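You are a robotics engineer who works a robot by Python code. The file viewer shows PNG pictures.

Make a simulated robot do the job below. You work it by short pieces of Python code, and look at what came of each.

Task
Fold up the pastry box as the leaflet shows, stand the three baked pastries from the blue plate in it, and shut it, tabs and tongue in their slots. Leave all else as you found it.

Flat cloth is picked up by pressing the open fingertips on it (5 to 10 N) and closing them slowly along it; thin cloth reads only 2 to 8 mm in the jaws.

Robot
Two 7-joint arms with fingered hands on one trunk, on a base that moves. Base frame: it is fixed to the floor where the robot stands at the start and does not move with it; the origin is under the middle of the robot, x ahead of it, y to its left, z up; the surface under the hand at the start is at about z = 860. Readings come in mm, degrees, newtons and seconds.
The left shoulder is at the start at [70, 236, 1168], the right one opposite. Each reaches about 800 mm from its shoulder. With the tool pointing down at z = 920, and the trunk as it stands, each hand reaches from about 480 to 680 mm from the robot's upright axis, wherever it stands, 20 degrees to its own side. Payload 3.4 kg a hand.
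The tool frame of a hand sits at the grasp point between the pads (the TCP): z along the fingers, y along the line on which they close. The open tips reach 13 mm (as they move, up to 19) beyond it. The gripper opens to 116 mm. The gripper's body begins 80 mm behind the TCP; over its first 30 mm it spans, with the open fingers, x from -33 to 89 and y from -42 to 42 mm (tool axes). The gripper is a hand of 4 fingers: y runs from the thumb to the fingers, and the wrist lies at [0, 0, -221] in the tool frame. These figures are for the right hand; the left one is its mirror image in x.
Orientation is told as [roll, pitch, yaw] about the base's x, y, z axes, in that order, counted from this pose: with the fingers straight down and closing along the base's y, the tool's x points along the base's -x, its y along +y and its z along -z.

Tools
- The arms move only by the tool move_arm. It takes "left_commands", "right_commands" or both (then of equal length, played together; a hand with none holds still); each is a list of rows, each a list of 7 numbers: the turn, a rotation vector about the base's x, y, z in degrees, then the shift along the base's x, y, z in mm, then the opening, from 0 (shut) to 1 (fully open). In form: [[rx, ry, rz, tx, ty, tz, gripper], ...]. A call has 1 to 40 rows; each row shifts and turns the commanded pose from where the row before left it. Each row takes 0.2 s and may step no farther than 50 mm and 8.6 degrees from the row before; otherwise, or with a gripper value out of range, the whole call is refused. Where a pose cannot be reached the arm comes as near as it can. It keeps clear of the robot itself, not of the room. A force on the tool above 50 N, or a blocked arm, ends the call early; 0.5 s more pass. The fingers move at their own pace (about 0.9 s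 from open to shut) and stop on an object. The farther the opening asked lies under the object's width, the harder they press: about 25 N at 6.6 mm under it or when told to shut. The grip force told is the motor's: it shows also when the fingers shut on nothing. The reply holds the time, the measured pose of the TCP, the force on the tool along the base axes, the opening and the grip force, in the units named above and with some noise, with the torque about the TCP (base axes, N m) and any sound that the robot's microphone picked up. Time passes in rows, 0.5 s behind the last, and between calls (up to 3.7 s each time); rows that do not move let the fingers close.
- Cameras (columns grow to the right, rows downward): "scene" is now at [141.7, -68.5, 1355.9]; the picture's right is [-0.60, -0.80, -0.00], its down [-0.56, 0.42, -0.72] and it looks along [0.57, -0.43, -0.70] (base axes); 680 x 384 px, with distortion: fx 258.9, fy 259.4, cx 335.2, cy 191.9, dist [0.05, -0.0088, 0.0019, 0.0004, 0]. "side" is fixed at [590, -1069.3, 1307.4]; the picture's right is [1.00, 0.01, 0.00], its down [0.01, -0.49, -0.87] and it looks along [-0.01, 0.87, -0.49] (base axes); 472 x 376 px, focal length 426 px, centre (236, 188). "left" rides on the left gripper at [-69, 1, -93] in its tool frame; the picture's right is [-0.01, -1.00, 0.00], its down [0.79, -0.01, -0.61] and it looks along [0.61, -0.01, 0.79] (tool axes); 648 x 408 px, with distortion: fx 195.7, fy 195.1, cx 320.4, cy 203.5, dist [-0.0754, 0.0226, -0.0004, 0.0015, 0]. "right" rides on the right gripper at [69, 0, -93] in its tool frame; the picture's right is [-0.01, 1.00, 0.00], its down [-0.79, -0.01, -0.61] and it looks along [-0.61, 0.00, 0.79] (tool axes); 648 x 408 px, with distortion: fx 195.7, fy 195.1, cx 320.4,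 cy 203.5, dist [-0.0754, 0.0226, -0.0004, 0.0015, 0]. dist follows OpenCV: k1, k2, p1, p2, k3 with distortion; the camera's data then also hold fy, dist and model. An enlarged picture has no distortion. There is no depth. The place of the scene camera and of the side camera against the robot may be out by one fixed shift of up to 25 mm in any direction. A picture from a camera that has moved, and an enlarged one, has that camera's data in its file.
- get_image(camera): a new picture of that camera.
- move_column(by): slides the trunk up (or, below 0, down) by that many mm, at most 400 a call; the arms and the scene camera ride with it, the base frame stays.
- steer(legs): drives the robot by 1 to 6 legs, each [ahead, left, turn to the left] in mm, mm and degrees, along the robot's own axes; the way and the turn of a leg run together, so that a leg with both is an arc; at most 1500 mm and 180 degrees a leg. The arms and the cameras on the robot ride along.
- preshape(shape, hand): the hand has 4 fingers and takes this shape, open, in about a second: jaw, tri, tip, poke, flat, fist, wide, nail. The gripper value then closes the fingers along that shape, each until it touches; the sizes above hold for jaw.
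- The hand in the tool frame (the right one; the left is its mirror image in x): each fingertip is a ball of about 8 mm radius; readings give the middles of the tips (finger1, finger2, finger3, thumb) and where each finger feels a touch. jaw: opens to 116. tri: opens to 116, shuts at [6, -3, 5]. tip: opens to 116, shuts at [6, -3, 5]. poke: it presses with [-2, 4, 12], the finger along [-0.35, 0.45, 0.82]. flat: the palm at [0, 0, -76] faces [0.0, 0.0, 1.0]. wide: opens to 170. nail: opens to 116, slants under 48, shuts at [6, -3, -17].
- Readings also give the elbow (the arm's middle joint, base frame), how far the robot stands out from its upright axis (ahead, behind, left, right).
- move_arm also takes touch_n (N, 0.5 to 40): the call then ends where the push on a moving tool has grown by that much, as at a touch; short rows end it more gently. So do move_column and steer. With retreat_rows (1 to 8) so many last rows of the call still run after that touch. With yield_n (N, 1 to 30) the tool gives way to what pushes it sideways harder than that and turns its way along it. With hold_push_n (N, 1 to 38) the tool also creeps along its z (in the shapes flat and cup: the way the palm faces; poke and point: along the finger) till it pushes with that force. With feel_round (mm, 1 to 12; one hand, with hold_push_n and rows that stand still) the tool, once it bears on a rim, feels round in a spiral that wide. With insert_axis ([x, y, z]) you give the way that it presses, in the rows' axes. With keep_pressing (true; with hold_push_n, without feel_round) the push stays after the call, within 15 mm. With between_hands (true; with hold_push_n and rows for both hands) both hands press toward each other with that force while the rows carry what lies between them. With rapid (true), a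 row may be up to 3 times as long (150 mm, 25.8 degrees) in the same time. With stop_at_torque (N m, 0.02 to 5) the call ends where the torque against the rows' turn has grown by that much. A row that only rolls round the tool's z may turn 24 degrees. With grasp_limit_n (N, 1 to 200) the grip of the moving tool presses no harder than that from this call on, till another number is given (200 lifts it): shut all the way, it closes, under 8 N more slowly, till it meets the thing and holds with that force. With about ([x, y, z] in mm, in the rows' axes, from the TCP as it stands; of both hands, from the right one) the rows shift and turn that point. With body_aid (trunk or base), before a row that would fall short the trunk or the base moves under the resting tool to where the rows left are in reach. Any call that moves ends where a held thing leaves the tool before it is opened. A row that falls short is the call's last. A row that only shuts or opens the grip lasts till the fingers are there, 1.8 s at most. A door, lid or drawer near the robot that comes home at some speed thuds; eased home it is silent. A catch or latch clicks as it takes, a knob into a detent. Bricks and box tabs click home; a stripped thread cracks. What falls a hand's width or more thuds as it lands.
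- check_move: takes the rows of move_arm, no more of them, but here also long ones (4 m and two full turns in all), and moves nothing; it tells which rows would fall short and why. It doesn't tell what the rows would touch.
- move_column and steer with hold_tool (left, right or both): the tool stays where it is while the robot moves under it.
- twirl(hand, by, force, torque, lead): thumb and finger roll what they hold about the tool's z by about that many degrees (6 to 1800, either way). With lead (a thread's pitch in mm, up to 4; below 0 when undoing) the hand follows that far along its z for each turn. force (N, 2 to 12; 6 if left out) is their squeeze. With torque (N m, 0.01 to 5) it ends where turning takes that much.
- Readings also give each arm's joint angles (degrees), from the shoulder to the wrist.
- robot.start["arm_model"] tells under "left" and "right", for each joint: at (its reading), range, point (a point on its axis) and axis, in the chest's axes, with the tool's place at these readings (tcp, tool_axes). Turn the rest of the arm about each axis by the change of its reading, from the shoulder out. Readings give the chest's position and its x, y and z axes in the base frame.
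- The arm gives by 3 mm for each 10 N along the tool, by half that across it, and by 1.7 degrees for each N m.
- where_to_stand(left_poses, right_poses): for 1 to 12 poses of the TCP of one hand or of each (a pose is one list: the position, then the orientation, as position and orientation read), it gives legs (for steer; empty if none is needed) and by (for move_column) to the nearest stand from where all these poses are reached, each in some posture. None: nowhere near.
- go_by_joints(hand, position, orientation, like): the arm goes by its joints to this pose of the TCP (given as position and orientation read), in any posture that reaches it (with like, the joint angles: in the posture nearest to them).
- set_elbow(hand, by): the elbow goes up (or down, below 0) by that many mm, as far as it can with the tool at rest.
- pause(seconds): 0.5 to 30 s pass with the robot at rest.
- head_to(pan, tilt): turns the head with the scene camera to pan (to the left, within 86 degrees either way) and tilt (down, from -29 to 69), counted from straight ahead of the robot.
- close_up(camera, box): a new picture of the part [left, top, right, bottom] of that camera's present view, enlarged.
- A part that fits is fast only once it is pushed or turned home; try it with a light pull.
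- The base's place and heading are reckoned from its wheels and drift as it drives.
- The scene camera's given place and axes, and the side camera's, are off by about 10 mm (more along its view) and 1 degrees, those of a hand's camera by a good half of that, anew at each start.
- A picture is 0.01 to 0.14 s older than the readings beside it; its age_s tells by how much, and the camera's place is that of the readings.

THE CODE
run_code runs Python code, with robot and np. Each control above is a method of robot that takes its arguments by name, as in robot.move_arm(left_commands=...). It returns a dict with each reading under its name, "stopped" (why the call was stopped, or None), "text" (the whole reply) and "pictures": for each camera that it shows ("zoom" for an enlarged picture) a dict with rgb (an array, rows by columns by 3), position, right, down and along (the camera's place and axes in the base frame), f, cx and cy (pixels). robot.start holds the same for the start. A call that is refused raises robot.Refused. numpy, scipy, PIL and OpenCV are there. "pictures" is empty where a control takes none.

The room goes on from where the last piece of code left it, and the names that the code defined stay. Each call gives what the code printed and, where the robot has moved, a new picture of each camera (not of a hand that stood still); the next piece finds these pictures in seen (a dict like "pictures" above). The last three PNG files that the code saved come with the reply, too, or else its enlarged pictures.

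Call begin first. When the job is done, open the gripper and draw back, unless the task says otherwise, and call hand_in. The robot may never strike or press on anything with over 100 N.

Request:
begin()

```text
The code runs in /workdir/runs/start0.
t: 0.0
left_position: [406.1, -70.8, 1084.6]
left_orientation: [0.1, 0.0, 0.0]
left_ft_force: [0.0, -0.4, 0.0]
left_ft_torque: [0.0, -0.01, -0.02]
left_grip_width: 115.8
left_gripper_force: 0.0
left_shape: jaw
left_fingertips: [[-19.1, 66.5, 5.2], [19.6, 65.5, 4.6], [18.5, -66.1, 4.8], [-19.2, -66.1, 5.3]]
left_joint angles: [97.7, 1.3, -73.4, 82.5, -84.4, 107.4, -6.8]
left_elbow: [340.5, 215.0, 1214.2]
right_position: [323.9, -366.1, 1007.8]
right_orientation: [0.0, 0.1, 0.0]
right_ft_force: [-0.3, 0.1, -0.7]
right_ft_torque: [0.0, -0.01, 0.04]
right_grip_width: 115.9
right_gripper_force: 0.1
right_shape: jaw
right_fingertips: [[18.7, 66.1, 5.0], [-19.3, 66.2, 4.8], [-19.5, -66.8, 5.4], [19.1, -65.6, 5.0]]
right_joint angles: [23.0, 118.9, -21.0, 131.8, -66.9, 76.1, 117.9]
right_elbow: [46.9, -478.8, 1292.6]
trunk travel left (down, up): [-675.0, 265.0]
robot x, y, heading: [-2.3, 1.0, 0.0]
stands out: [501.0, 263.0, 294.0, 558.0]
chest position: [1.9, -1.8, 1168.3]
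chest axes: [[1.0, 0.0, -0.0021], [0.0, 1.0, 0.0016], [0.0021, -0.0016, 1.0]]
head pan, tilt: [-36.7, 44.1]
at 0 s; pictures: scene, right, left, side
```

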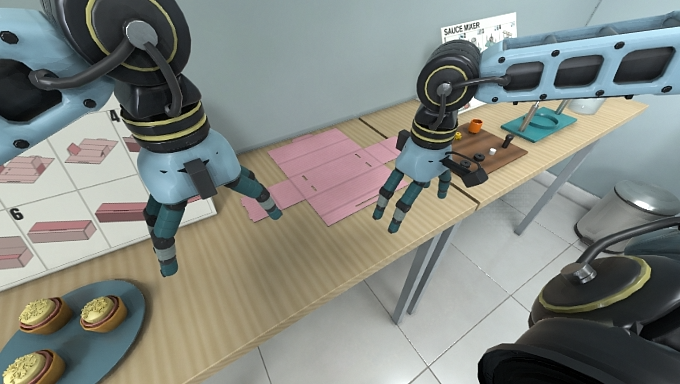

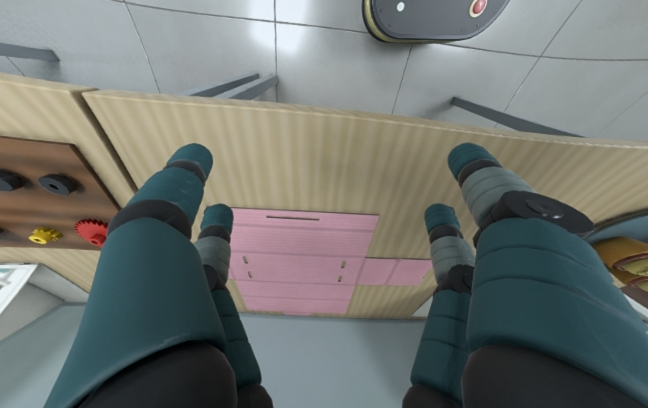

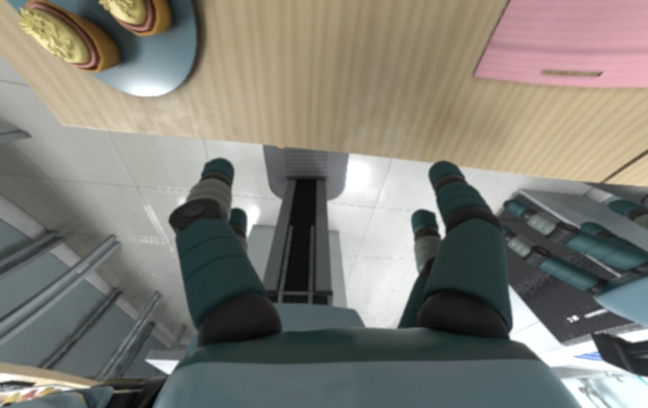

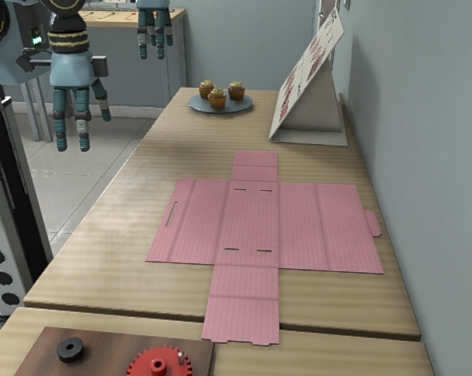

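```python
print(robot.start.keys())
print(robot.start["arm_model"])
for k,v in robot.start["pictures"].items():
    print(k, {a:(b if a!='rgb' else b.shape) for a,b in v.items()})
r=robot.close_up(camera="side", box=[130,130,410,360])
print(r['text'])
```

```text
dict_keys(['stopped', 'text', 't', 'left_position', 'left_orientation', 'left_ft_force', 'left_ft_torque', 'left_grip_width', 'left_gripper_force', 'left_shape', 'left_fingertips', 'left_joint angles', 'left_elbow', 'right_position', 'right_orientation', 'right_ft_force', 'right_ft_torque', 'right_grip_width', 'right_gripper_force', 'right_shape', 'right_fingertips', 'right_joint angles', 'right_elbow', 'trunk travel left (down, up)', 'robot x, y, heading', 'stands out', 'chest position', 'chest axes', 'head pan, tilt', 'pictures', 'arm_model'])
{'left': {'at': [97.65, 1.32, -73.43, 82.52, -84.37, 107.44, -6.82], 'range': [[-66.0, 170.0], [-23.0, 147.0], [-147.0, 147.0], [2.0, 144.0], [-164.0, 164.0], [-115.0, 115.0], [-172.0, 172.0]], 'point': [[67.5, 171.1, 0.0], [67.5, 238.0, -0.2], [148.8, 239.9, 10.9], [338.0, 216.9, 45.0], [377.1, 129.2, 77.2], [400.3, -66.2, 139.5], [400.5, -66.3, 84.5]], 'axis': [[0.0, -1.0, 0.0016], [-0.1352, 0.0016, 0.9908], [-0.9906, -0.0232, -0.1352], [0.1361, -0.2866, -0.9483], [-0.1124, 0.9466, -0.3022], [0.9929, 0.1188, 0.0031], [-0.0033, 0.0022, 1.0]], 'slides': [False, False, False, False, False, False, False], 'tcp': [401.0, -66.7, -81.9], 'tool_axes': [[-1.0, -0.0001, -0.0033], [-0.0001, 1.0, -0.0022], [0.0033, -0.0022, -1.0]]}, 'right': {'at': [22.95, 118.9, -20.95, 131.81, -66.87, 76.11, 117.95], 'range': [[-66.0, 170.0], [-23.0, 147.0], [-147.0, 147.0], [2.0, 144.0], [-164.0, 164.0], [-115.0, 115.0], [-172.0, 172.0]], 'point': [[67.5, -167.3, 0.5], [67.5, -234.2, 0.6], [52.0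, -305.9, 37.2], [43.9, -478.4, 124.8], [142.0, -456.2, 112.7], [319.0, -362.4, 63.3], [319.2, -362.6, 8.3]], 'axis': [[0.0, -1.0, 0.0016], [-0.92, -0.0006, -0.3919], [-0.1894, -0.8748, 0.446], [0.0086, 0.4527, 0.8916], [0.8581, 0.4545, -0.239], [-0.4688, 0.8833, -0.0035], [0.0027, -0.0025, -1.0]], 'slides': [False, False, False, False, False, False, False], 'tcp': [319.6, -363.0, -158.1], 'tool_axes': [[-1.0, -0.0002, -0.0027], [-0.0002, 1.0, -0.0025], [0.0027, -0.0025, -1.0]]}}
scene {'position': array([ 141.7,  -68.5, 1355.9]), 'right': array([-5.976e-01, -8.018e-01, -1.000e-04]), 'down': array([-0.559 ,  0.4167, -0.7169]), 'along': array([ 0.5748, -0.4284, -0.6972]), 'f': 258.9, 'cx': 335.2, 'cy': 191.9, 'fy': 259.4, 'dist': array([ 0.05  , -0.0088,  0.0019,  0.0004,  0.    ]), 'model': 'radial', 'age_s': 0.03, 'rgb': (384, 680, 3)}
right {'position': array([ 255.8, -367.2, 1100. ]), 'right': array([ 9.6e-03,  1.0e+00, -7.0e-04]), 'down': array([ 0.7959, -0.0072,  0.6054]), 'along': array([ 0.6054, -0.0064, -0.7959]), 'f': 195.7, 'cx': 320.4, 'cy': 203.5, 'fy': 195.1, 'dist': array([-0.0754,  0.0226, -0.0004,  0.0015,  0.    ]), 'model': 'radial', 'age_s': 0.048, 'rgb': (408, 648, 3)}
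left {'position': array([ 474.6,  -70.6, 1177.8]), 'right': array([ 9.8e-03, -1.0e+00, -8.0e-04]), 'down': array([-0.7947, -0.0082,  0.6069]), 'along': array([-0.6069, -0.0053, -0.7948]), 'f': 195.7, 'cx': 320.4, 'cy': 203.5, 'fy': 195.1, 'dist': array([-0.0754,  0.0226, -0.0004,  0.0015,  0.    ]), 'model': 'radial', 'age_s': 0.034, 'rgb': (408, 648, 3)}
side {'position': array([  590. , -1069.3,  1307.4]), 'right': array([0.9999, 0.0139, 0.    ]), 'down': array([ 0.0068, -0.4917, -0.8707]), 'along': array([-0.0121,  0.8707, -0.4917]), 'f': 426.1, 'cx': 236.0, 'cy': 188.0, 'age_s': 0.036, 'rgb': (376, 472, 3)}
1.63 times; it has an f, cx and cy of its own
at 0 s; pictures: 002_zoom.png
```

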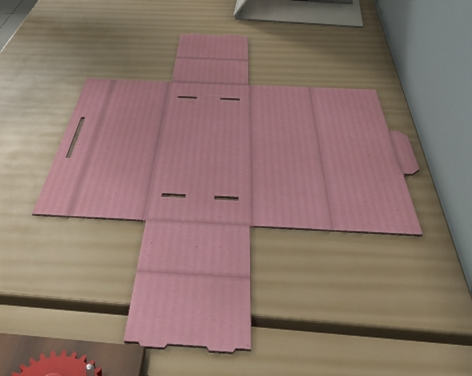

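```python
import json, math
from scipy.spatial.transform import Rotation as Rot
import cv2
from PIL import Image
def show(r, keys=None):
    for k,v in r.items():
        if k in('text','pictures','arm_model'): continue
        if keys is None or any(s in k for s in keys): print(k, v)
rows=[[0,0,0,-7,38,4,1]]*12
c=robot.check_move(left_commands=rows); print(c['text'])
```

```text
left hand would fall short: row 12 (row 12: joint 1, 6 at its end (1 is at the shoulder); short by 29.0 mm and 0.0 degrees; another posture of the arm reaches the last pose; with body_aid the robot looks for a place from which the rows are in reach)
left fingertips at the last pose, as now bent (base frame): [[339.0, 453.0, 1128.0], [301.0, 453.0, 1128.0], [301.0, 321.0, 1128.0], [339.0, 321.0, 1128.0]]
at 0 s; pictures: scene, side
```

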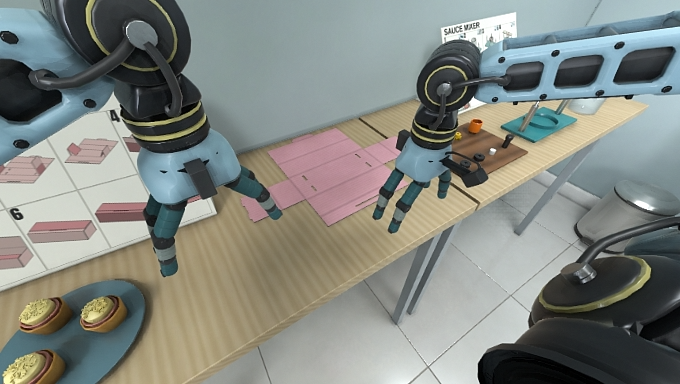

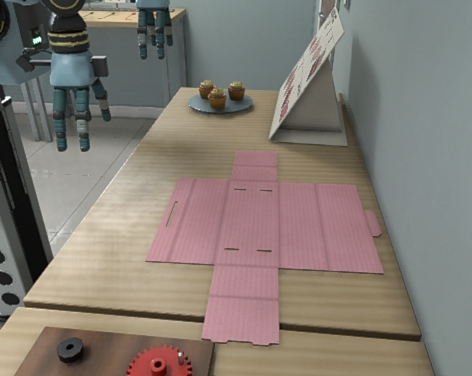

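```python
r=robot.go_by_joints(hand="left", position=[330,400,1085], orientation=[0,0,0])
print(r['text'])
r=robot.head_to(pan=12, tilt=33)
r=robot.get_image(camera="scene")
```

```text
t: 3.5
left_position: [329.9, 401.8, 1086.6]
left_orientation: [0.1, 0.1, 0.1]
left_ft_force: [-0.1, -0.8, -0.1]
left_ft_torque: [0.02, 0.01, 0.01]
left_grip_width: 115.8
left_gripper_force: 0.0
left_shape: jaw
left_fingertips: [[-19.1, 66.5, 5.2], [19.6, 65.5, 4.6], [18.5, -66.1, 4.8], [-19.2, -66.1, 5.3]]
left_joint angles: [72.8, 96.0, -47.5, 121.1, -74.7, 110.6, -61.3]
left_elbow: [66.9, 508.8, 1193.2]
right_position: [325.0, -365.0, 1008.0]
right_orientation: [0.0, 0.2, 0.0]
right_ft_force: [-0.6, 0.2, -0.5]
right_ft_torque: [0.01, -0.01, -0.02]
right_grip_width: 115.9
right_gripper_force: 0.0
right_shape: jaw
right_fingertips: [[18.7, 66.1, 5.0], [-19.3, 66.2, 4.8], [-19.5, -66.8, 5.4], [19.1, -65.6, 5.0]]
right_joint angles: [22.3, 118.5, -21.3, 131.7, -67.6, 75.6, 118.0]
right_elbow: [49.9, -480.6, 1293.6]
trunk travel left (down, up): [-675.0, 265.0]
robot x, y, heading: [-2.3, 1.0, 0.0]
stands out: [426.0, 263.0, 575.0, 557.0]
chest position: [1.9, 1.2, 1173.4]
chest axes: [[1.0, 0.0, -0.0012], [0.0, 1.0, -0.0001], [0.0012, 0.0001, 1.0]]
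head pan, tilt: [-36.7, 44.1]
at 5 s; pictures: scene, left, side
```

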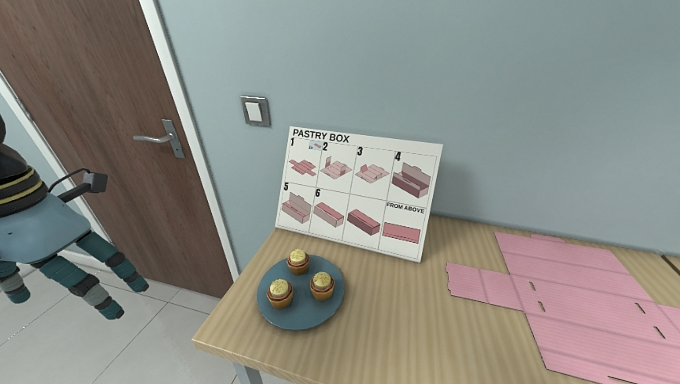

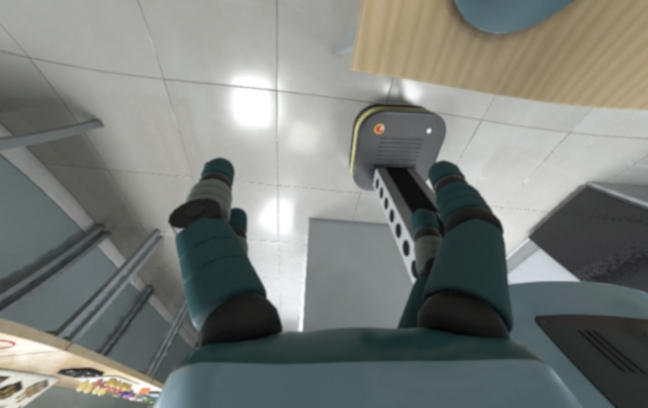

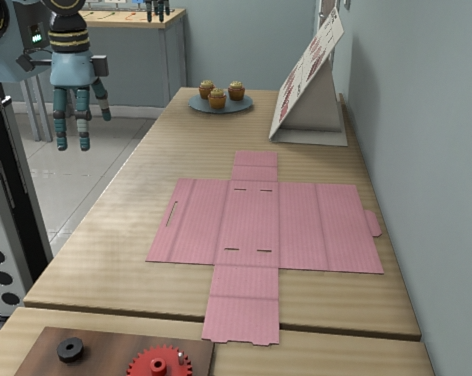

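```python
def save(r, name, cam='zoom', scale=2):
    im=Image.fromarray(r['pictures'][cam]['rgb'])
    im=im.resize((int(im.width*scale), int(im.height*scale)), Image.LANCZOS)
    im.save(name)
r=robot.close_up(camera="scene", box=[270,120,450,265]); save(r,'a.png')
r=robot.close_up(camera="scene", box=[280,135,393,199]); save(r,'b.png')
r=robot.close_up(camera="scene", box=[345,140,458,204]); save(r,'c.png')
```

```text
at 5 s; pictures: a.png, b.png, c.png
```

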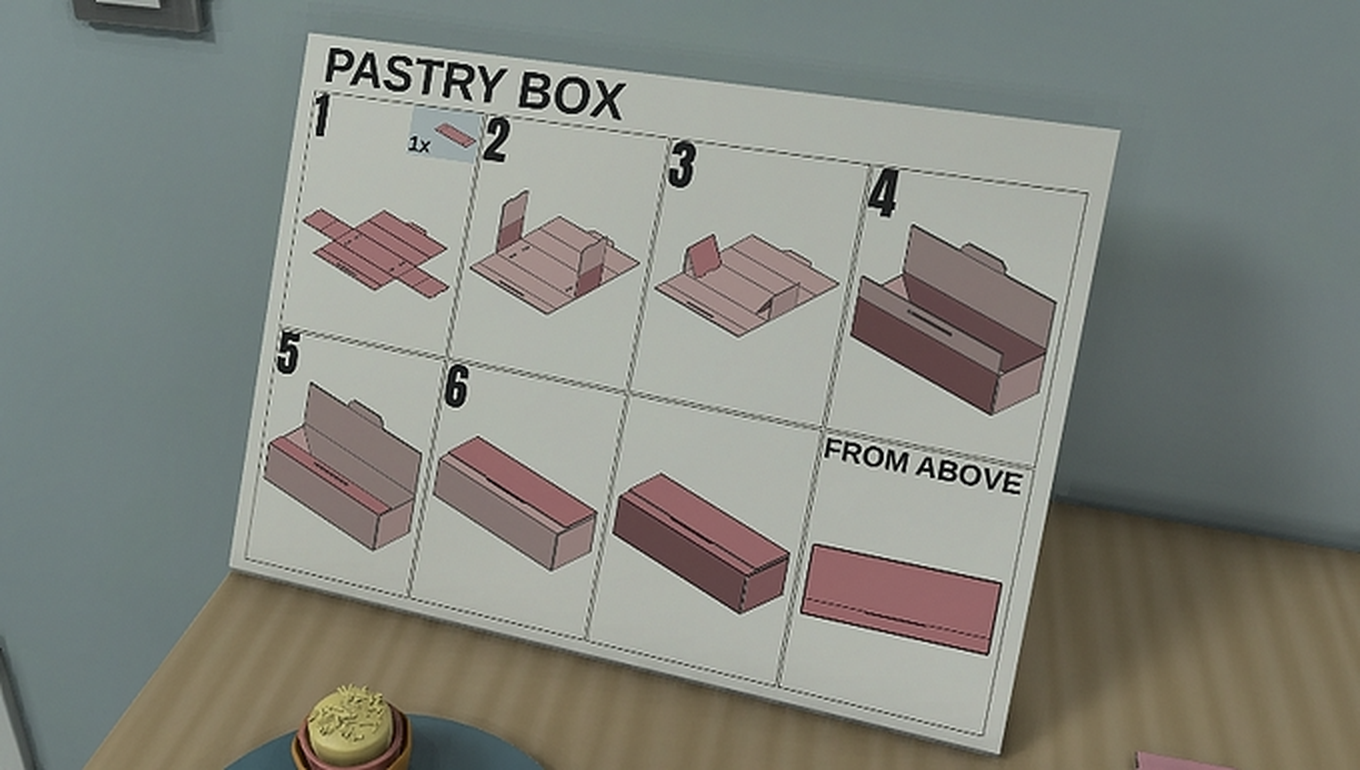

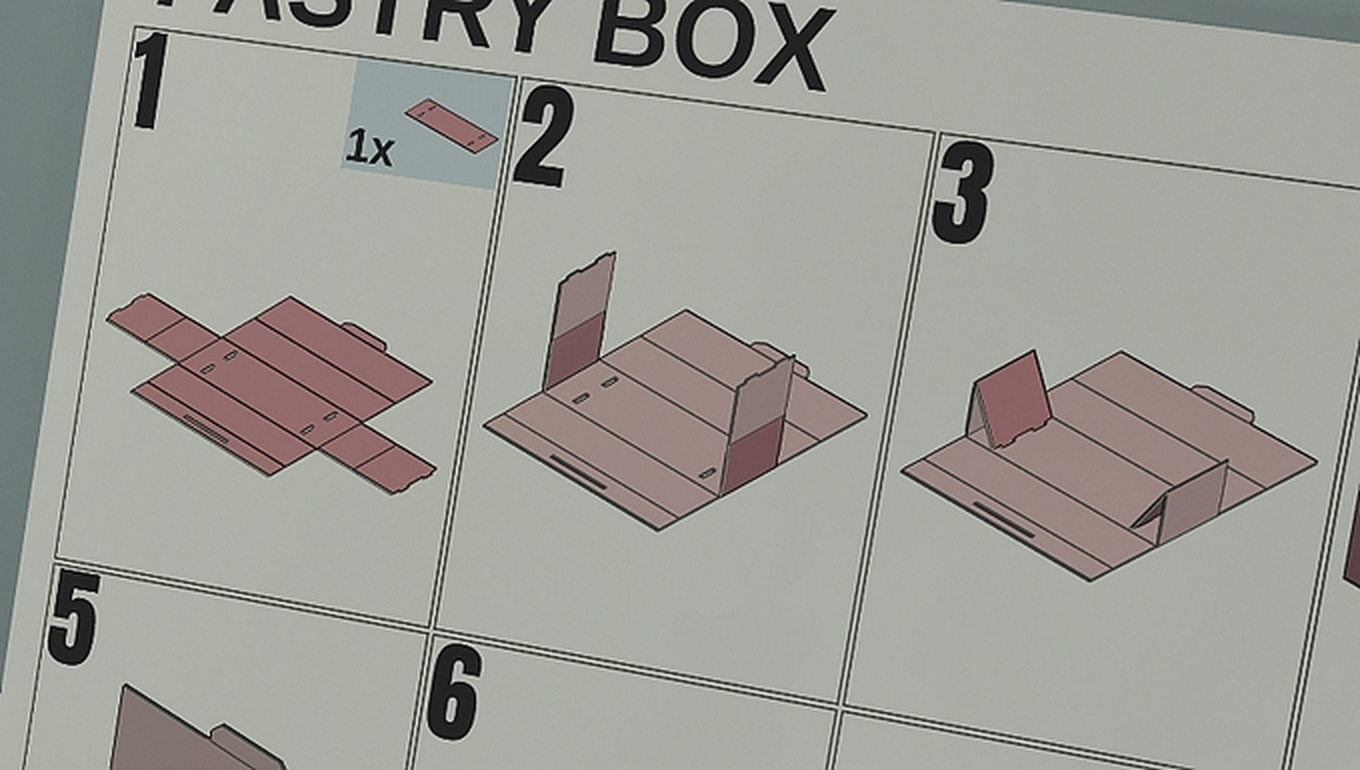

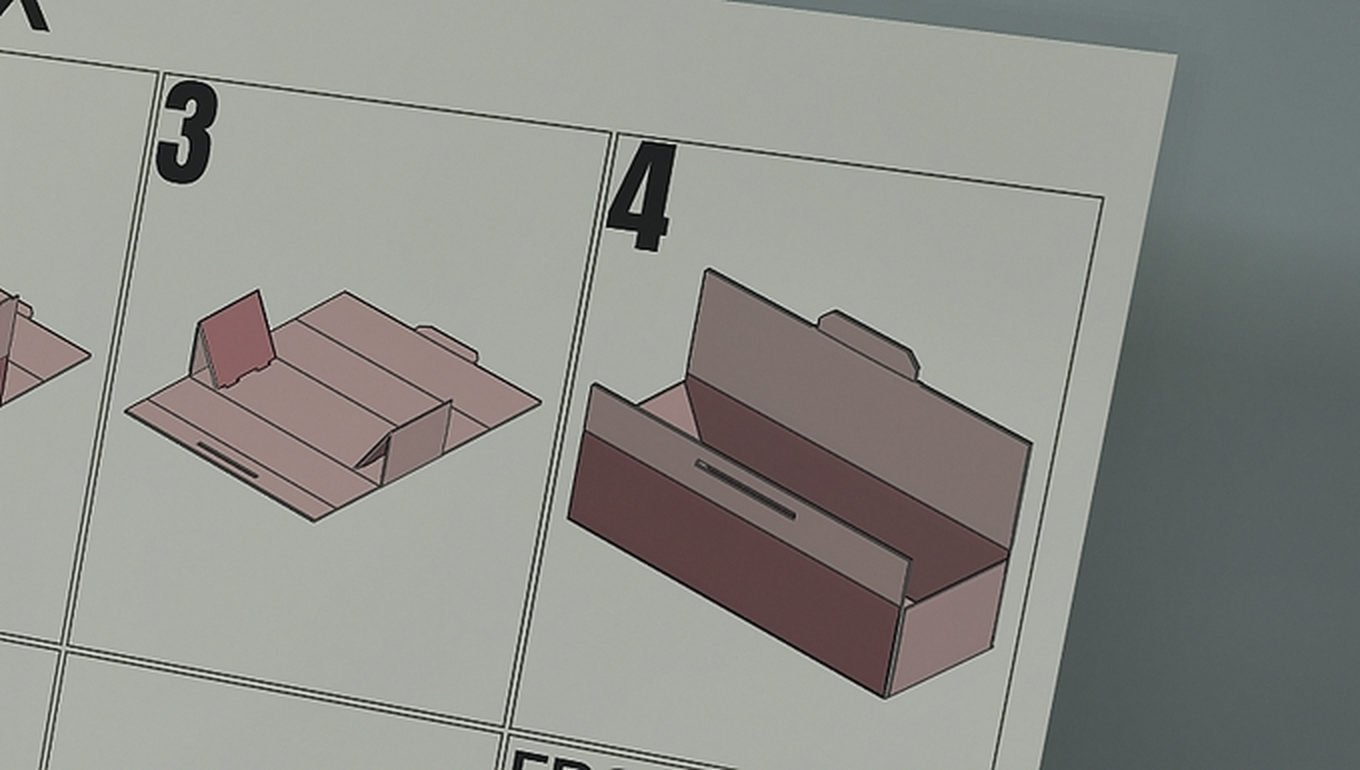

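```python
r=robot.close_up(camera="scene", box=[275,180,360,240]); save(r,'a.png')
r=robot.close_up(camera="scene", box=[340,190,430,255]); save(r,'b.png')
r=robot.close_up(camera="scene", box=[240,235,360,335]); save(r,'c.png')
```

```text
at 5 s; pictures: a.png, b.png, c.png
```

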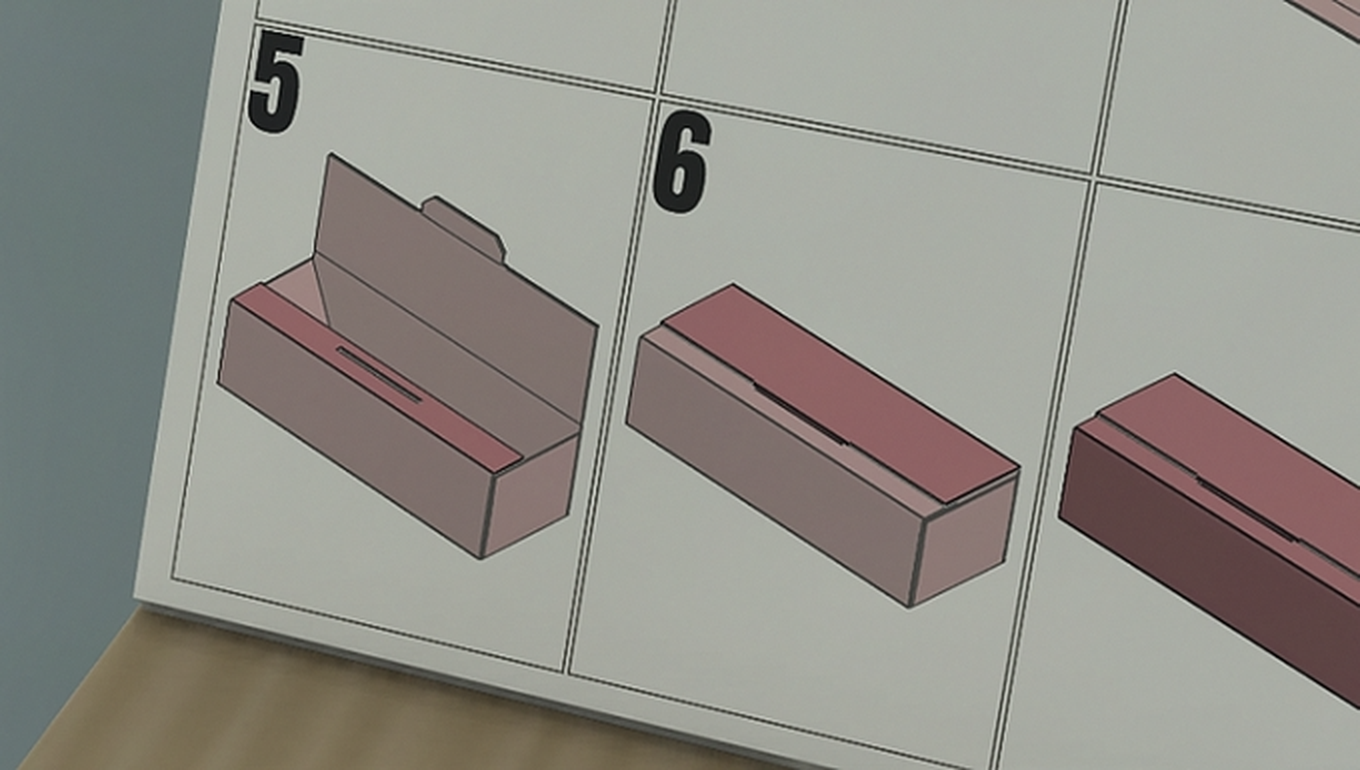

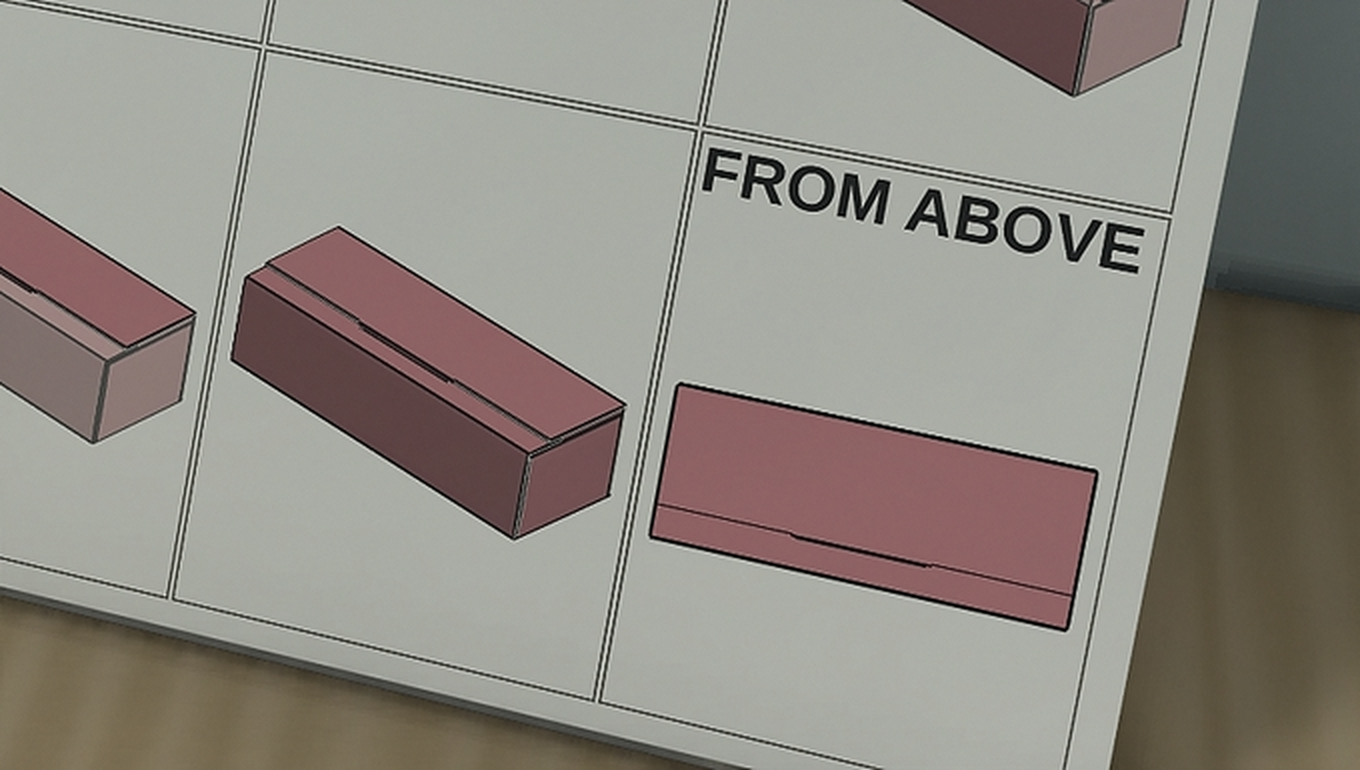

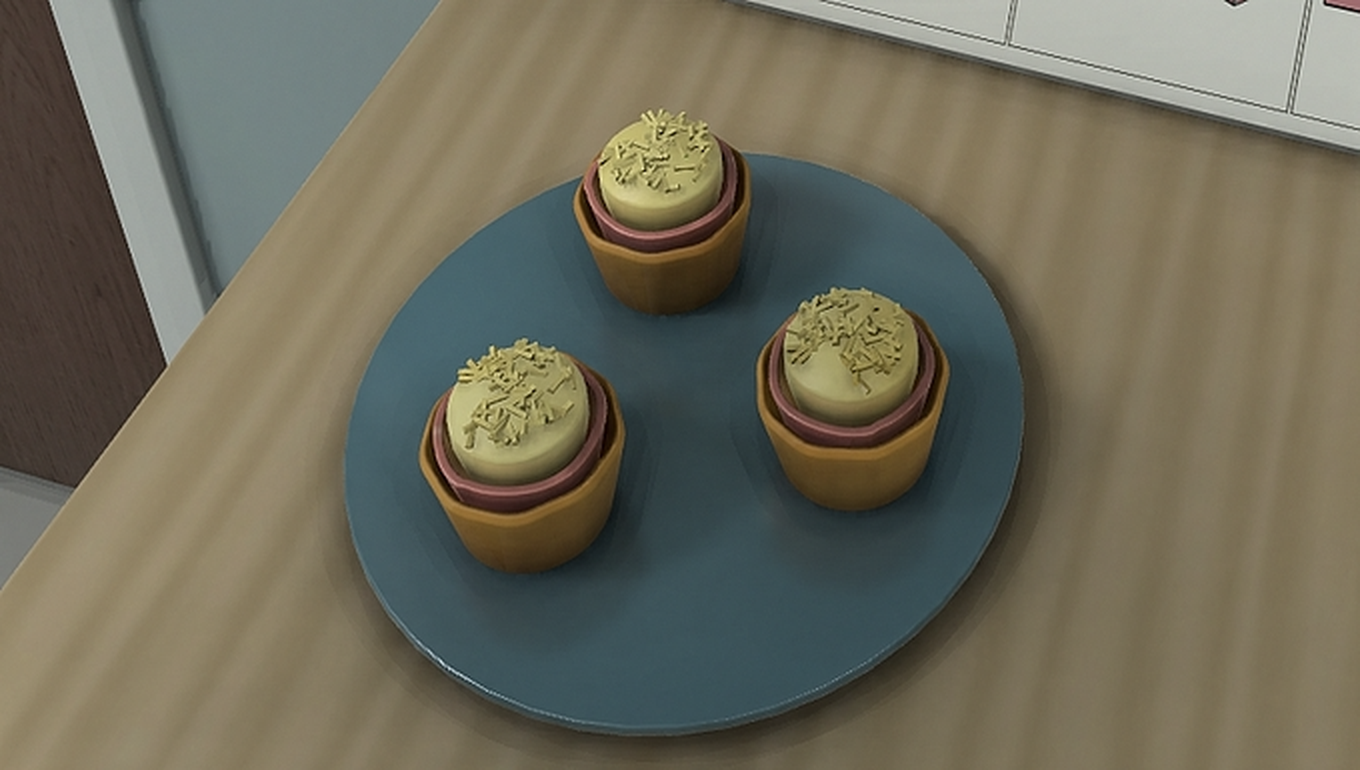

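```python
def ray(p,u,v):
    fx=p['f']; fy=p.get('fy',fx)
    if 'dist' in p and p['dist'] is not None and np.any(np.array(p['dist'])!=0):
        K=np.array([[fx,0,p['cx']],[0,fy,p['cy']],[0,0,1.]])
        xy=cv2.undistortPointsIter(np.array([[[u,v]]],float),K,np.array(p['dist'],float),None,None,(cv2.TERM_CRITERIA_COUNT|cv2.TERM_CRITERIA_EPS,100,1e-9))[0,0]
    else:
        xy=np.array([(u-p['cx'])/fx,(v-p['cy'])/fy])
    d=np.array(p['along'])+xy[0]*np.array(p['right'])+xy[1]*np.array(p['down'])
    return np.array(p['position'],float), d/np.linalg.norm(d)
def onz(p,u,v,z):
    o,d=ray(p,u,v); return o+d*(z-o[2])/d[2]
def proj(p,P):
    P=np.atleast_2d(np.array(P,float))-np.array(p['position'])
    c=np.stack([P@np.array(p['right']),P@np.array(p['down']),P@np.array(p['along'])],1)
    fx=p['f']; fy=p.get('fy',fx)
    x=c[:,0]/c[:,2]; y=c[:,1]/c[:,2]
    if 'dist' in p and p['dist'] is not None:
        k1,k2,p1,p2,k3=p['dist']; r2=x*x+y*y; f=1+k1*r2+k2*r2**2+k3*r2**3
        x,y=x*f+2*p1*x*y+p2*(r2+2*x*x), y*f+p1*(r2+2*y*y)+2*p2*x*y
    return np.stack([fx*x+p['cx'],fy*y+p['cy']],1)
def tri(obs):
    A=np.zeros((3,3)); b=np.zeros(3)
    for p,u,v in obs:
        o,d=ray(p,u,v); M=np.eye(3)-np.outer(d,d); A+=M; b+=M@o
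    X=np.linalg.solve(A,b)
    return X,[float(np.linalg.norm(np.cross(X-ray(p,u,v)[0],ray(p,u,v)[1]))) for p,u,v in obs]
def topview(p,x0,x1,y0,y1,z,s=2,grid=50):
    # picture: up = +x, right = -y
    xs=np.arange(x1,x0,-1/s); ys=np.arange(y1,y0,-1/s)
    X,Y=np.meshgrid(xs,ys,indexing='ij')
    uv=proj(p,np.stack([X.ravel(),Y.ravel(),np.full(X.size,z)],1)).reshape(X.shape+(2,)).astype(np.float32)
    im=cv2.remap(np.ascontiguousarray(p['rgb']),uv[...,0],uv[...,1],cv2.INTER_CUBIC)
    if grid:
        for x in range(int(math.ceil(x0/grid))*grid,int(x1),grid):
            r_=int((x1-x)*s); cv2.line(im,(0,r_),(12,r_),(255,255,0),1); cv2.putText(im,str(x),(14,r_+4),0,0.4,(255,255,0),1)
            for y in range(int(math.ceil(y0/grid))*grid,int(y1),grid):
                c_=int((y1-y)*s); cv2.drawMarker(im,(c_,r_),(0,0,255),cv2.MARKER_CROSS,5,1)
        for y in range(int(math.ceil(y0/grid))*grid,int(y1),grid):
            c_=int((y1-y)*s); cv2.line(im,(c_,0),(c_,12),(255,255,0),1); cv2.putText(im,str(y),(c_-14,24),0,0.4,(255,255,0),1)
    return im
Zl=robot.close_up(camera="scene", box=[240,235,360,335])['pictures']['zoom']
r=robot.go_by_joints(hand="right", position=[250,-600,1085], orientation=[0,0,0])
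print(r['text'])
r=robot.head_to(pan=-30, tilt=46)
r=robot.get_image(camera="scene"); S0=r['pictures']['scene']
r=robot.close_up(camera="scene", box=[220,90,500,260]); Z0=r['pictures']['zoom']; save(r,'a.png')
Image.fromarray(topview(Z0,300,900,-700,0,861,s=1.8)).save('b.png')
r=robot.close_up(camera="side", box=[130,130,410,360]); Zs=r['pictures']['zoom']
Image.fromarray(topview(Zs,300,900,-700,0,861,s=1.8)).save('c.png')
```

```text
t: 7.3
left_position: [329.4, 401.4, 1086.3]
left_orientation: [0.1, 0.1, 0.1]
left_ft_force: [0.5, 0.2, 0.6]
left_ft_torque: [0.02, 0.0, -0.03]
left_grip_width: 115.8
left_gripper_force: 0.0
left_shape: jaw
left_fingertips: [[-19.1, 66.5, 5.2], [19.6, 65.5, 4.6], [18.5, -66.1, 4.8], [-19.2, -66.1, 5.3]]
left_joint angles: [72.6, 96.2, -47.7, 121.3, -74.8, 110.3, -61.4]
left_elbow: [68.1, 509.0, 1194.9]
right_position: [249.4, -599.0, 1085.6]
right_orientation: [-0.2, 0.1, -0.1]
right_ft_force: [0.0, 0.1, -0.7]
right_ft_torque: [0.01, 0.0, -0.02]
right_grip_width: 115.9
right_gripper_force: 0.0
right_shape: jaw
right_fingertips: [[18.7, 66.1, 5.0], [-19.3, 66.2, 4.8], [-19.5, -66.8, 5.4], [19.1, -65.6, 5.0]]
right_joint angles: [45.6, 127.9, -48.6, 97.0, -64.4, 90.4, 69.0]
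right_elbow: [-24.6, -462.6, 1293.1]
trunk travel left (down, up): [-679.0, 261.0]
robot x, y, heading: [-2.3, 1.0, 0.0]
stands out: [425.0, 263.0, 575.0, 675.0]
chest position: [0.6, -0.1, 1174.3]
chest axes: [[1.0, 0.0, -0.0008], [0.0, 1.0, 0.0002], [0.0008, -0.0002, 1.0]]
head pan, tilt: [11.9, 33.1]
at 9 s; pictures: scene, right, side, a.png, b.png, c.png
```

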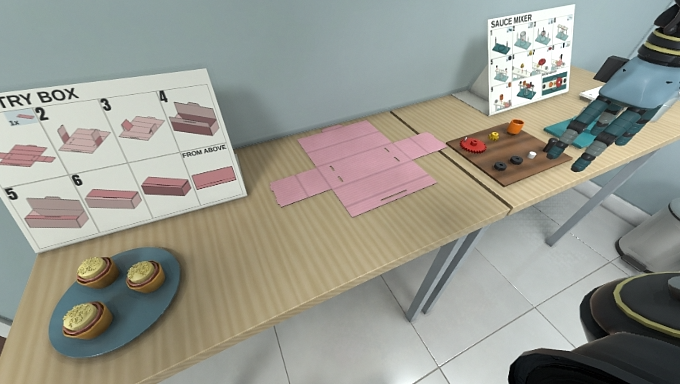

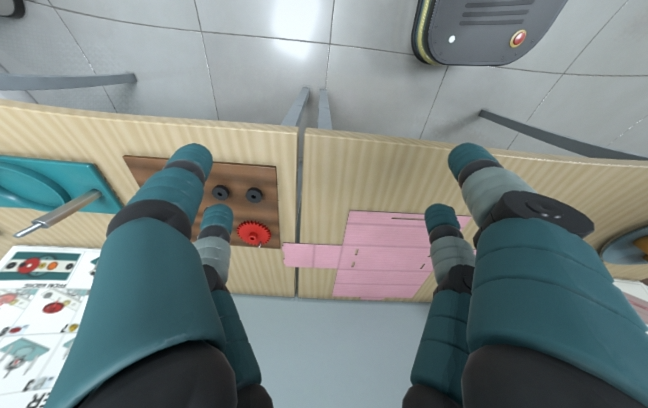

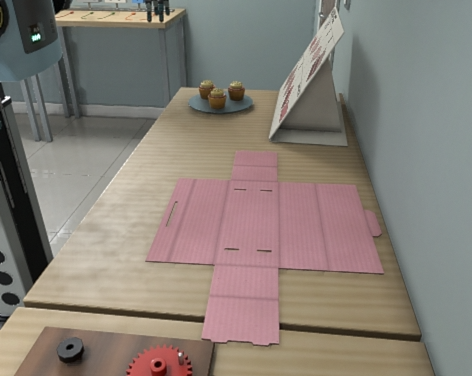

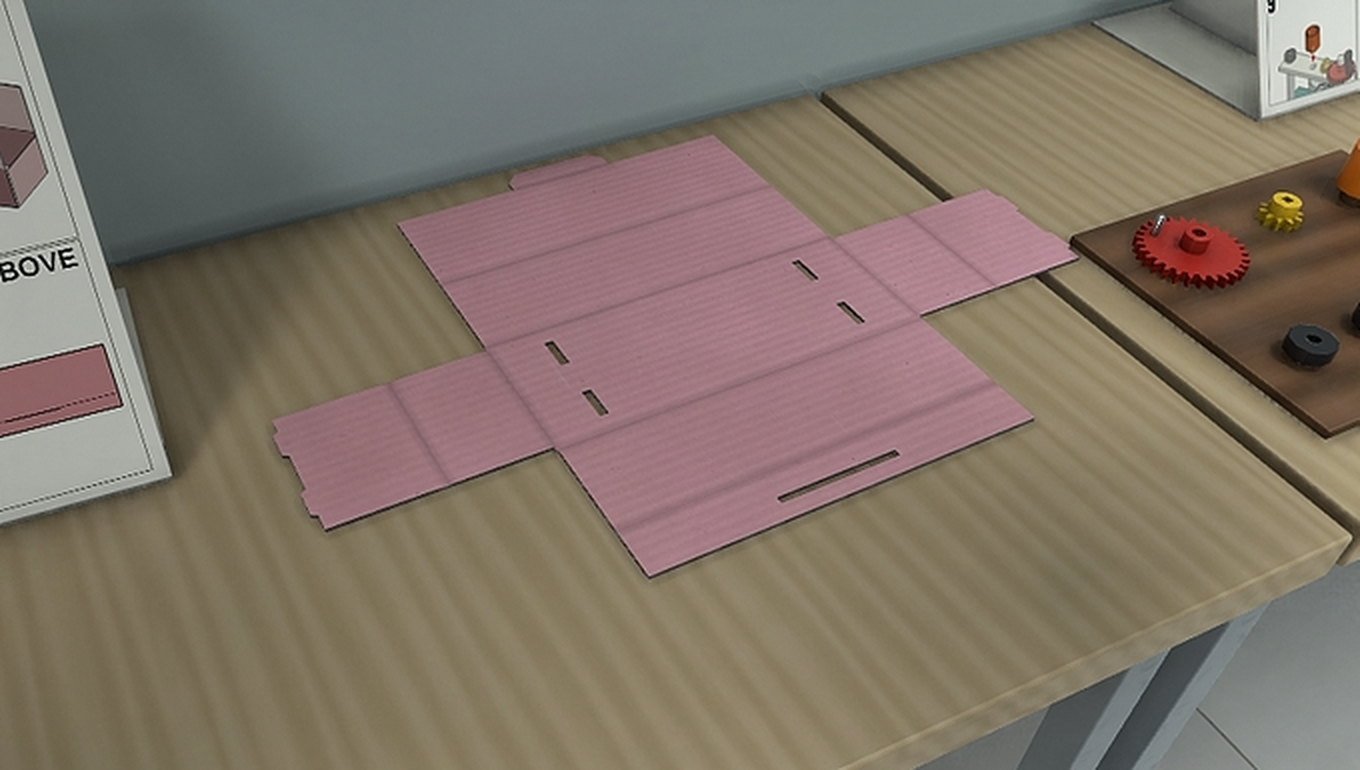

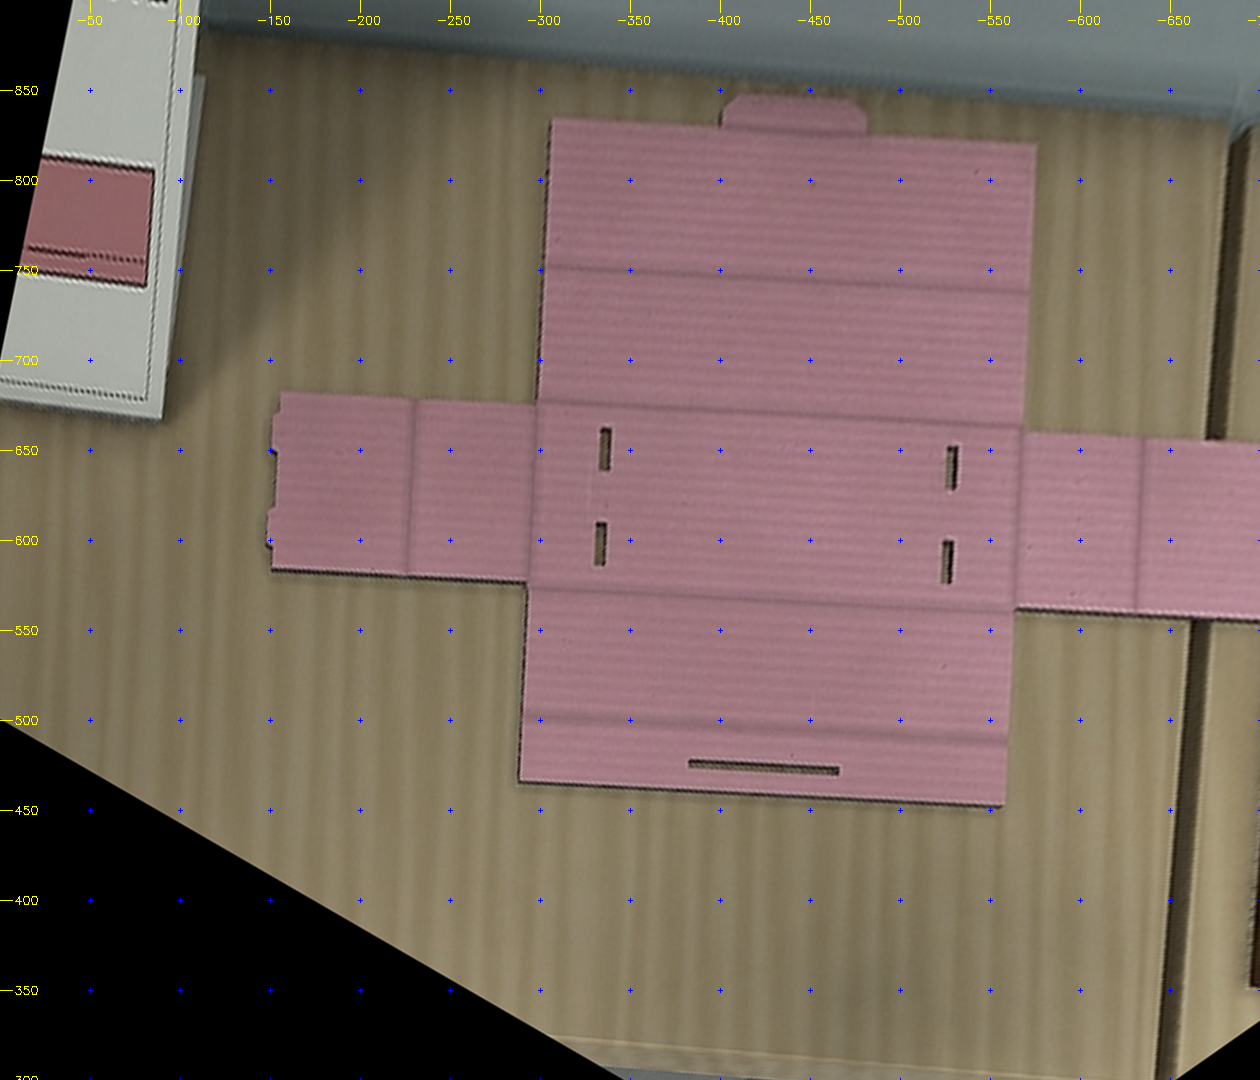

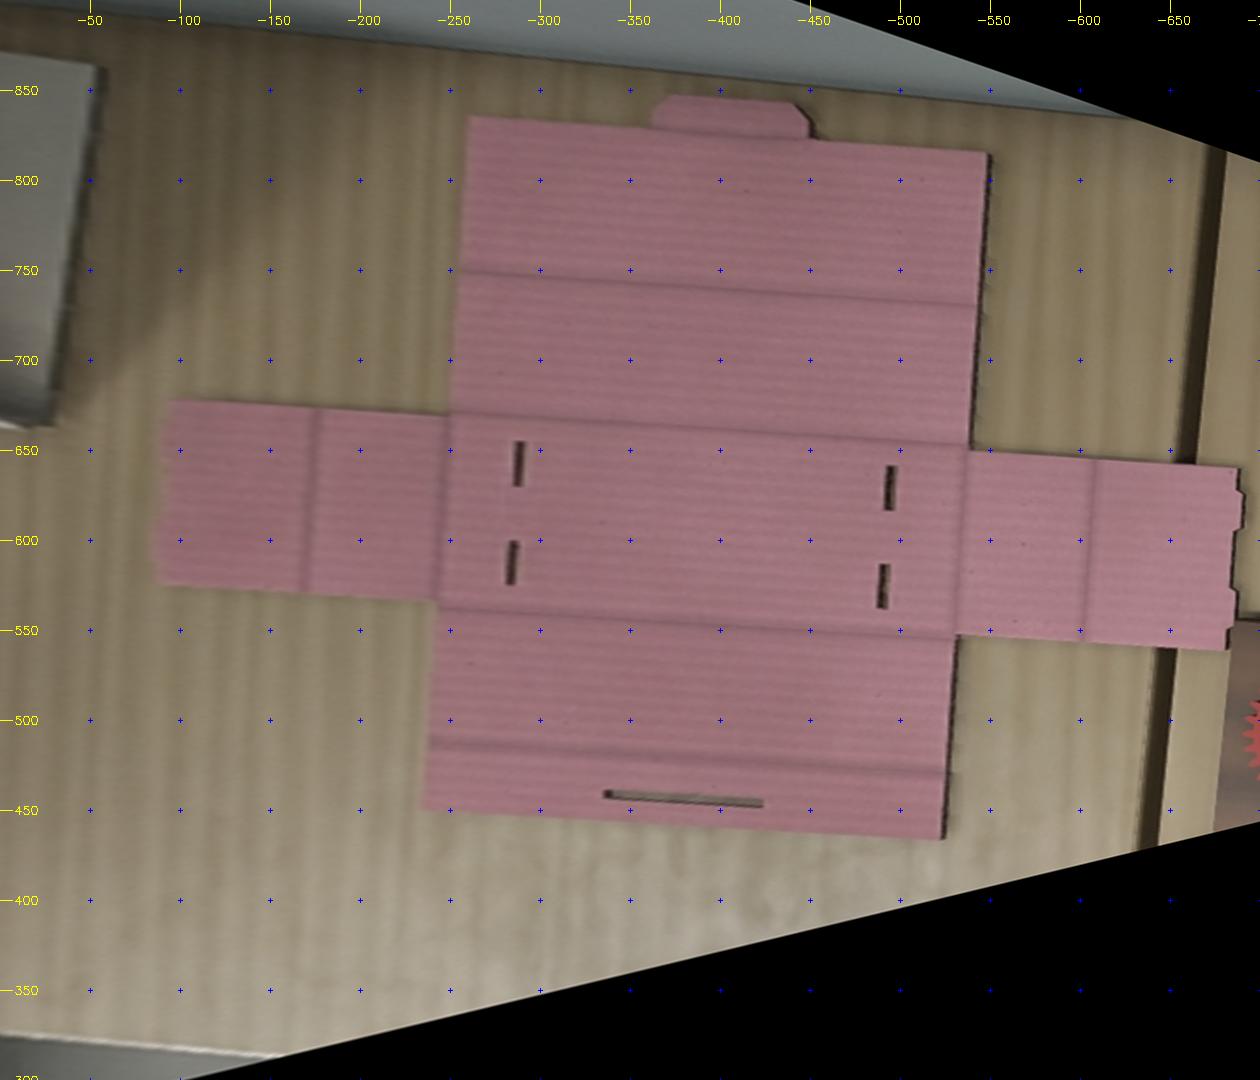

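```python
for nm,(u,v) in dict(A=(662,150),B=(852,335),C=(518,395)).items():
    print(nm, onz(Zl,u/2,v/2,925))
for (u,v) in [(345,470),(1025,400),(680,735),(740,152)]:
    print(onz(Zl,u/2,v/2,872))
AM=robot.start['arm_model']
def fk(hand,q):
    m=AM[hand]; R=np.eye(3); t=np.zeros(3); pts=[];axs=[]
    for i in range(7):
        a=np.array(m['axis'][i],float); a/=np.linalg.norm(a); p=np.array(m['point'][i],float)
        pts.append(R@p+t); axs.append(R@a)
        Ri=Rot.from_rotvec(a*np.radians(q[i]-m['at'][i])).as_matrix()
        t=R@(p-Ri@p)+t; R=R@Ri
    T=np.array(m['tool_axes'],float).T
    return R@np.array(m['tcp'])+t, R@T, np.array(pts), np.array(axs)
R0=np.diag([-1.,1,-1])
def ori2R(o): return Rot.from_euler('xyz',o,degrees=True).as_matrix()@R0
def R2ori(R): return Rot.from_matrix(R@R0).as_euler('xyz',degrees=True)
r=robot.pause(seconds=0.5)
for h in('left','right'):
    p,R,pts,axs=fk(h,r[h+'_joint angles'])
    C=np.array(r['chest axes']).T
    print(h, C@p+np.array(r['chest position']), R2ori(C@R), r[h+'_position'], r[h+'_orientation'])
```

```text
A [578.28929571 201.21946255 925.        ]
B [524.35103693 128.45684717 925.        ]
C [487.29504366 210.40431161 925.        ]
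[489.80041875 270.51162461 872.        ]
[553.04346504  84.59153494 872.        ]
[436.21289587 152.56310247 872.        ]
[629.87849229 195.6411118  872.        ]
left [ 326.72452705  401.83656084 1085.25777286] [0.04638968 0.06823495 0.09993285] [329.4, 401.3, 1086.3] [0.1, 0.1, 0.1]
right [ 246.83522418 -597.47379532 1087.36331059] [-0.1440554   0.03932978 -0.16810886] [249.5, -599.1, 1085.6] [-0.2, 0.1, -0.1]
at 9 s; pictures: scene, side
```

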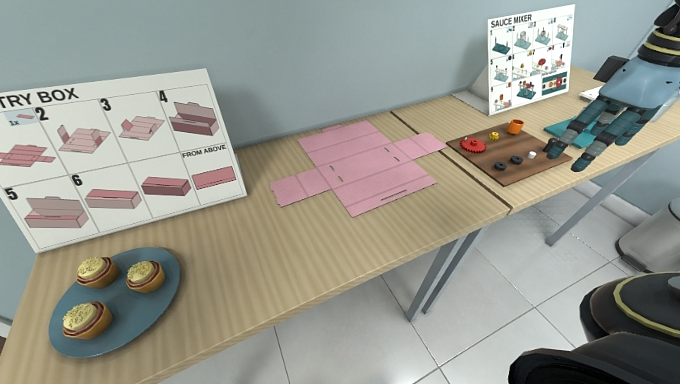

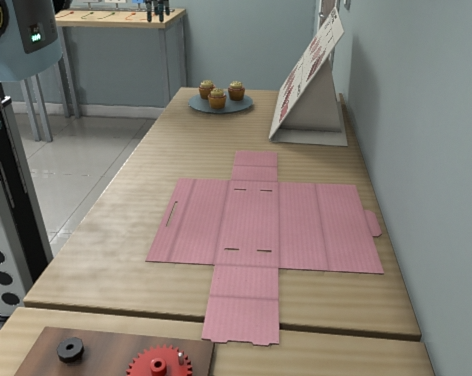

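```python
r=robot.go_by_joints(hand="right", position=[330,-400,1090], orientation=[0,0,0])
r=robot.steer(legs=[[40,-320,0]])
r=robot.head_to(pan=0, tilt=50)
print(r['text'])
```

```text
t: 15.0
left_position: [370.4, 74.8, 1084.3]
left_orientation: [0.1, 0.0, 0.1]
left_ft_force: [0.1, 0.3, -0.1]
left_ft_torque: [0.02, -0.02, 0.0]
left_grip_width: 115.8
left_gripper_force: 0.0
left_shape: jaw
left_fingertips: [[-19.1, 66.5, 5.2], [19.6, 65.5, 4.6], [18.5, -66.1, 4.8], [-19.2, -66.1, 5.3]]
left_joint angles: [72.7, 96.0, -47.5, 121.2, -74.7, 110.6, -61.2]
left_elbow: [106.7, 187.9, 1192.3]
right_position: [370.7, -723.0, 1090.6]
right_orientation: [0.1, 0.1, 0.3]
right_ft_force: [-0.3, 0.7, 0.4]
right_ft_torque: [0.0, 0.0, 0.01]
right_grip_width: 115.9
right_gripper_force: 0.0
right_shape: jaw
right_fingertips: [[18.7, 66.1, 5.0], [-19.3, 66.2, 4.8], [-19.5, -66.8, 5.4], [19.1, -65.6, 5.0]]
right_joint angles: [28.1, 119.1, -15.0, 120.6, -60.0, 90.0, 109.3]
right_elbow: [76.8, -805.6, 1296.3]
trunk travel left (down, up): [-680.0, 260.0]
robot x, y, heading: [40.6, -323.0, 0.1]
stands out: [426.0, 263.0, 575.0, 552.0]
chest position: [42.4, -324.4, 1172.3]
chest axes: [[1.0, 0.0008, -0.0012], [-0.0008, 1.0, -0.0001], [0.0012, 0.0001, 1.0]]
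head pan, tilt: [-0.1, 50.0]
at 15 s; pictures: scene, right, left, side
```

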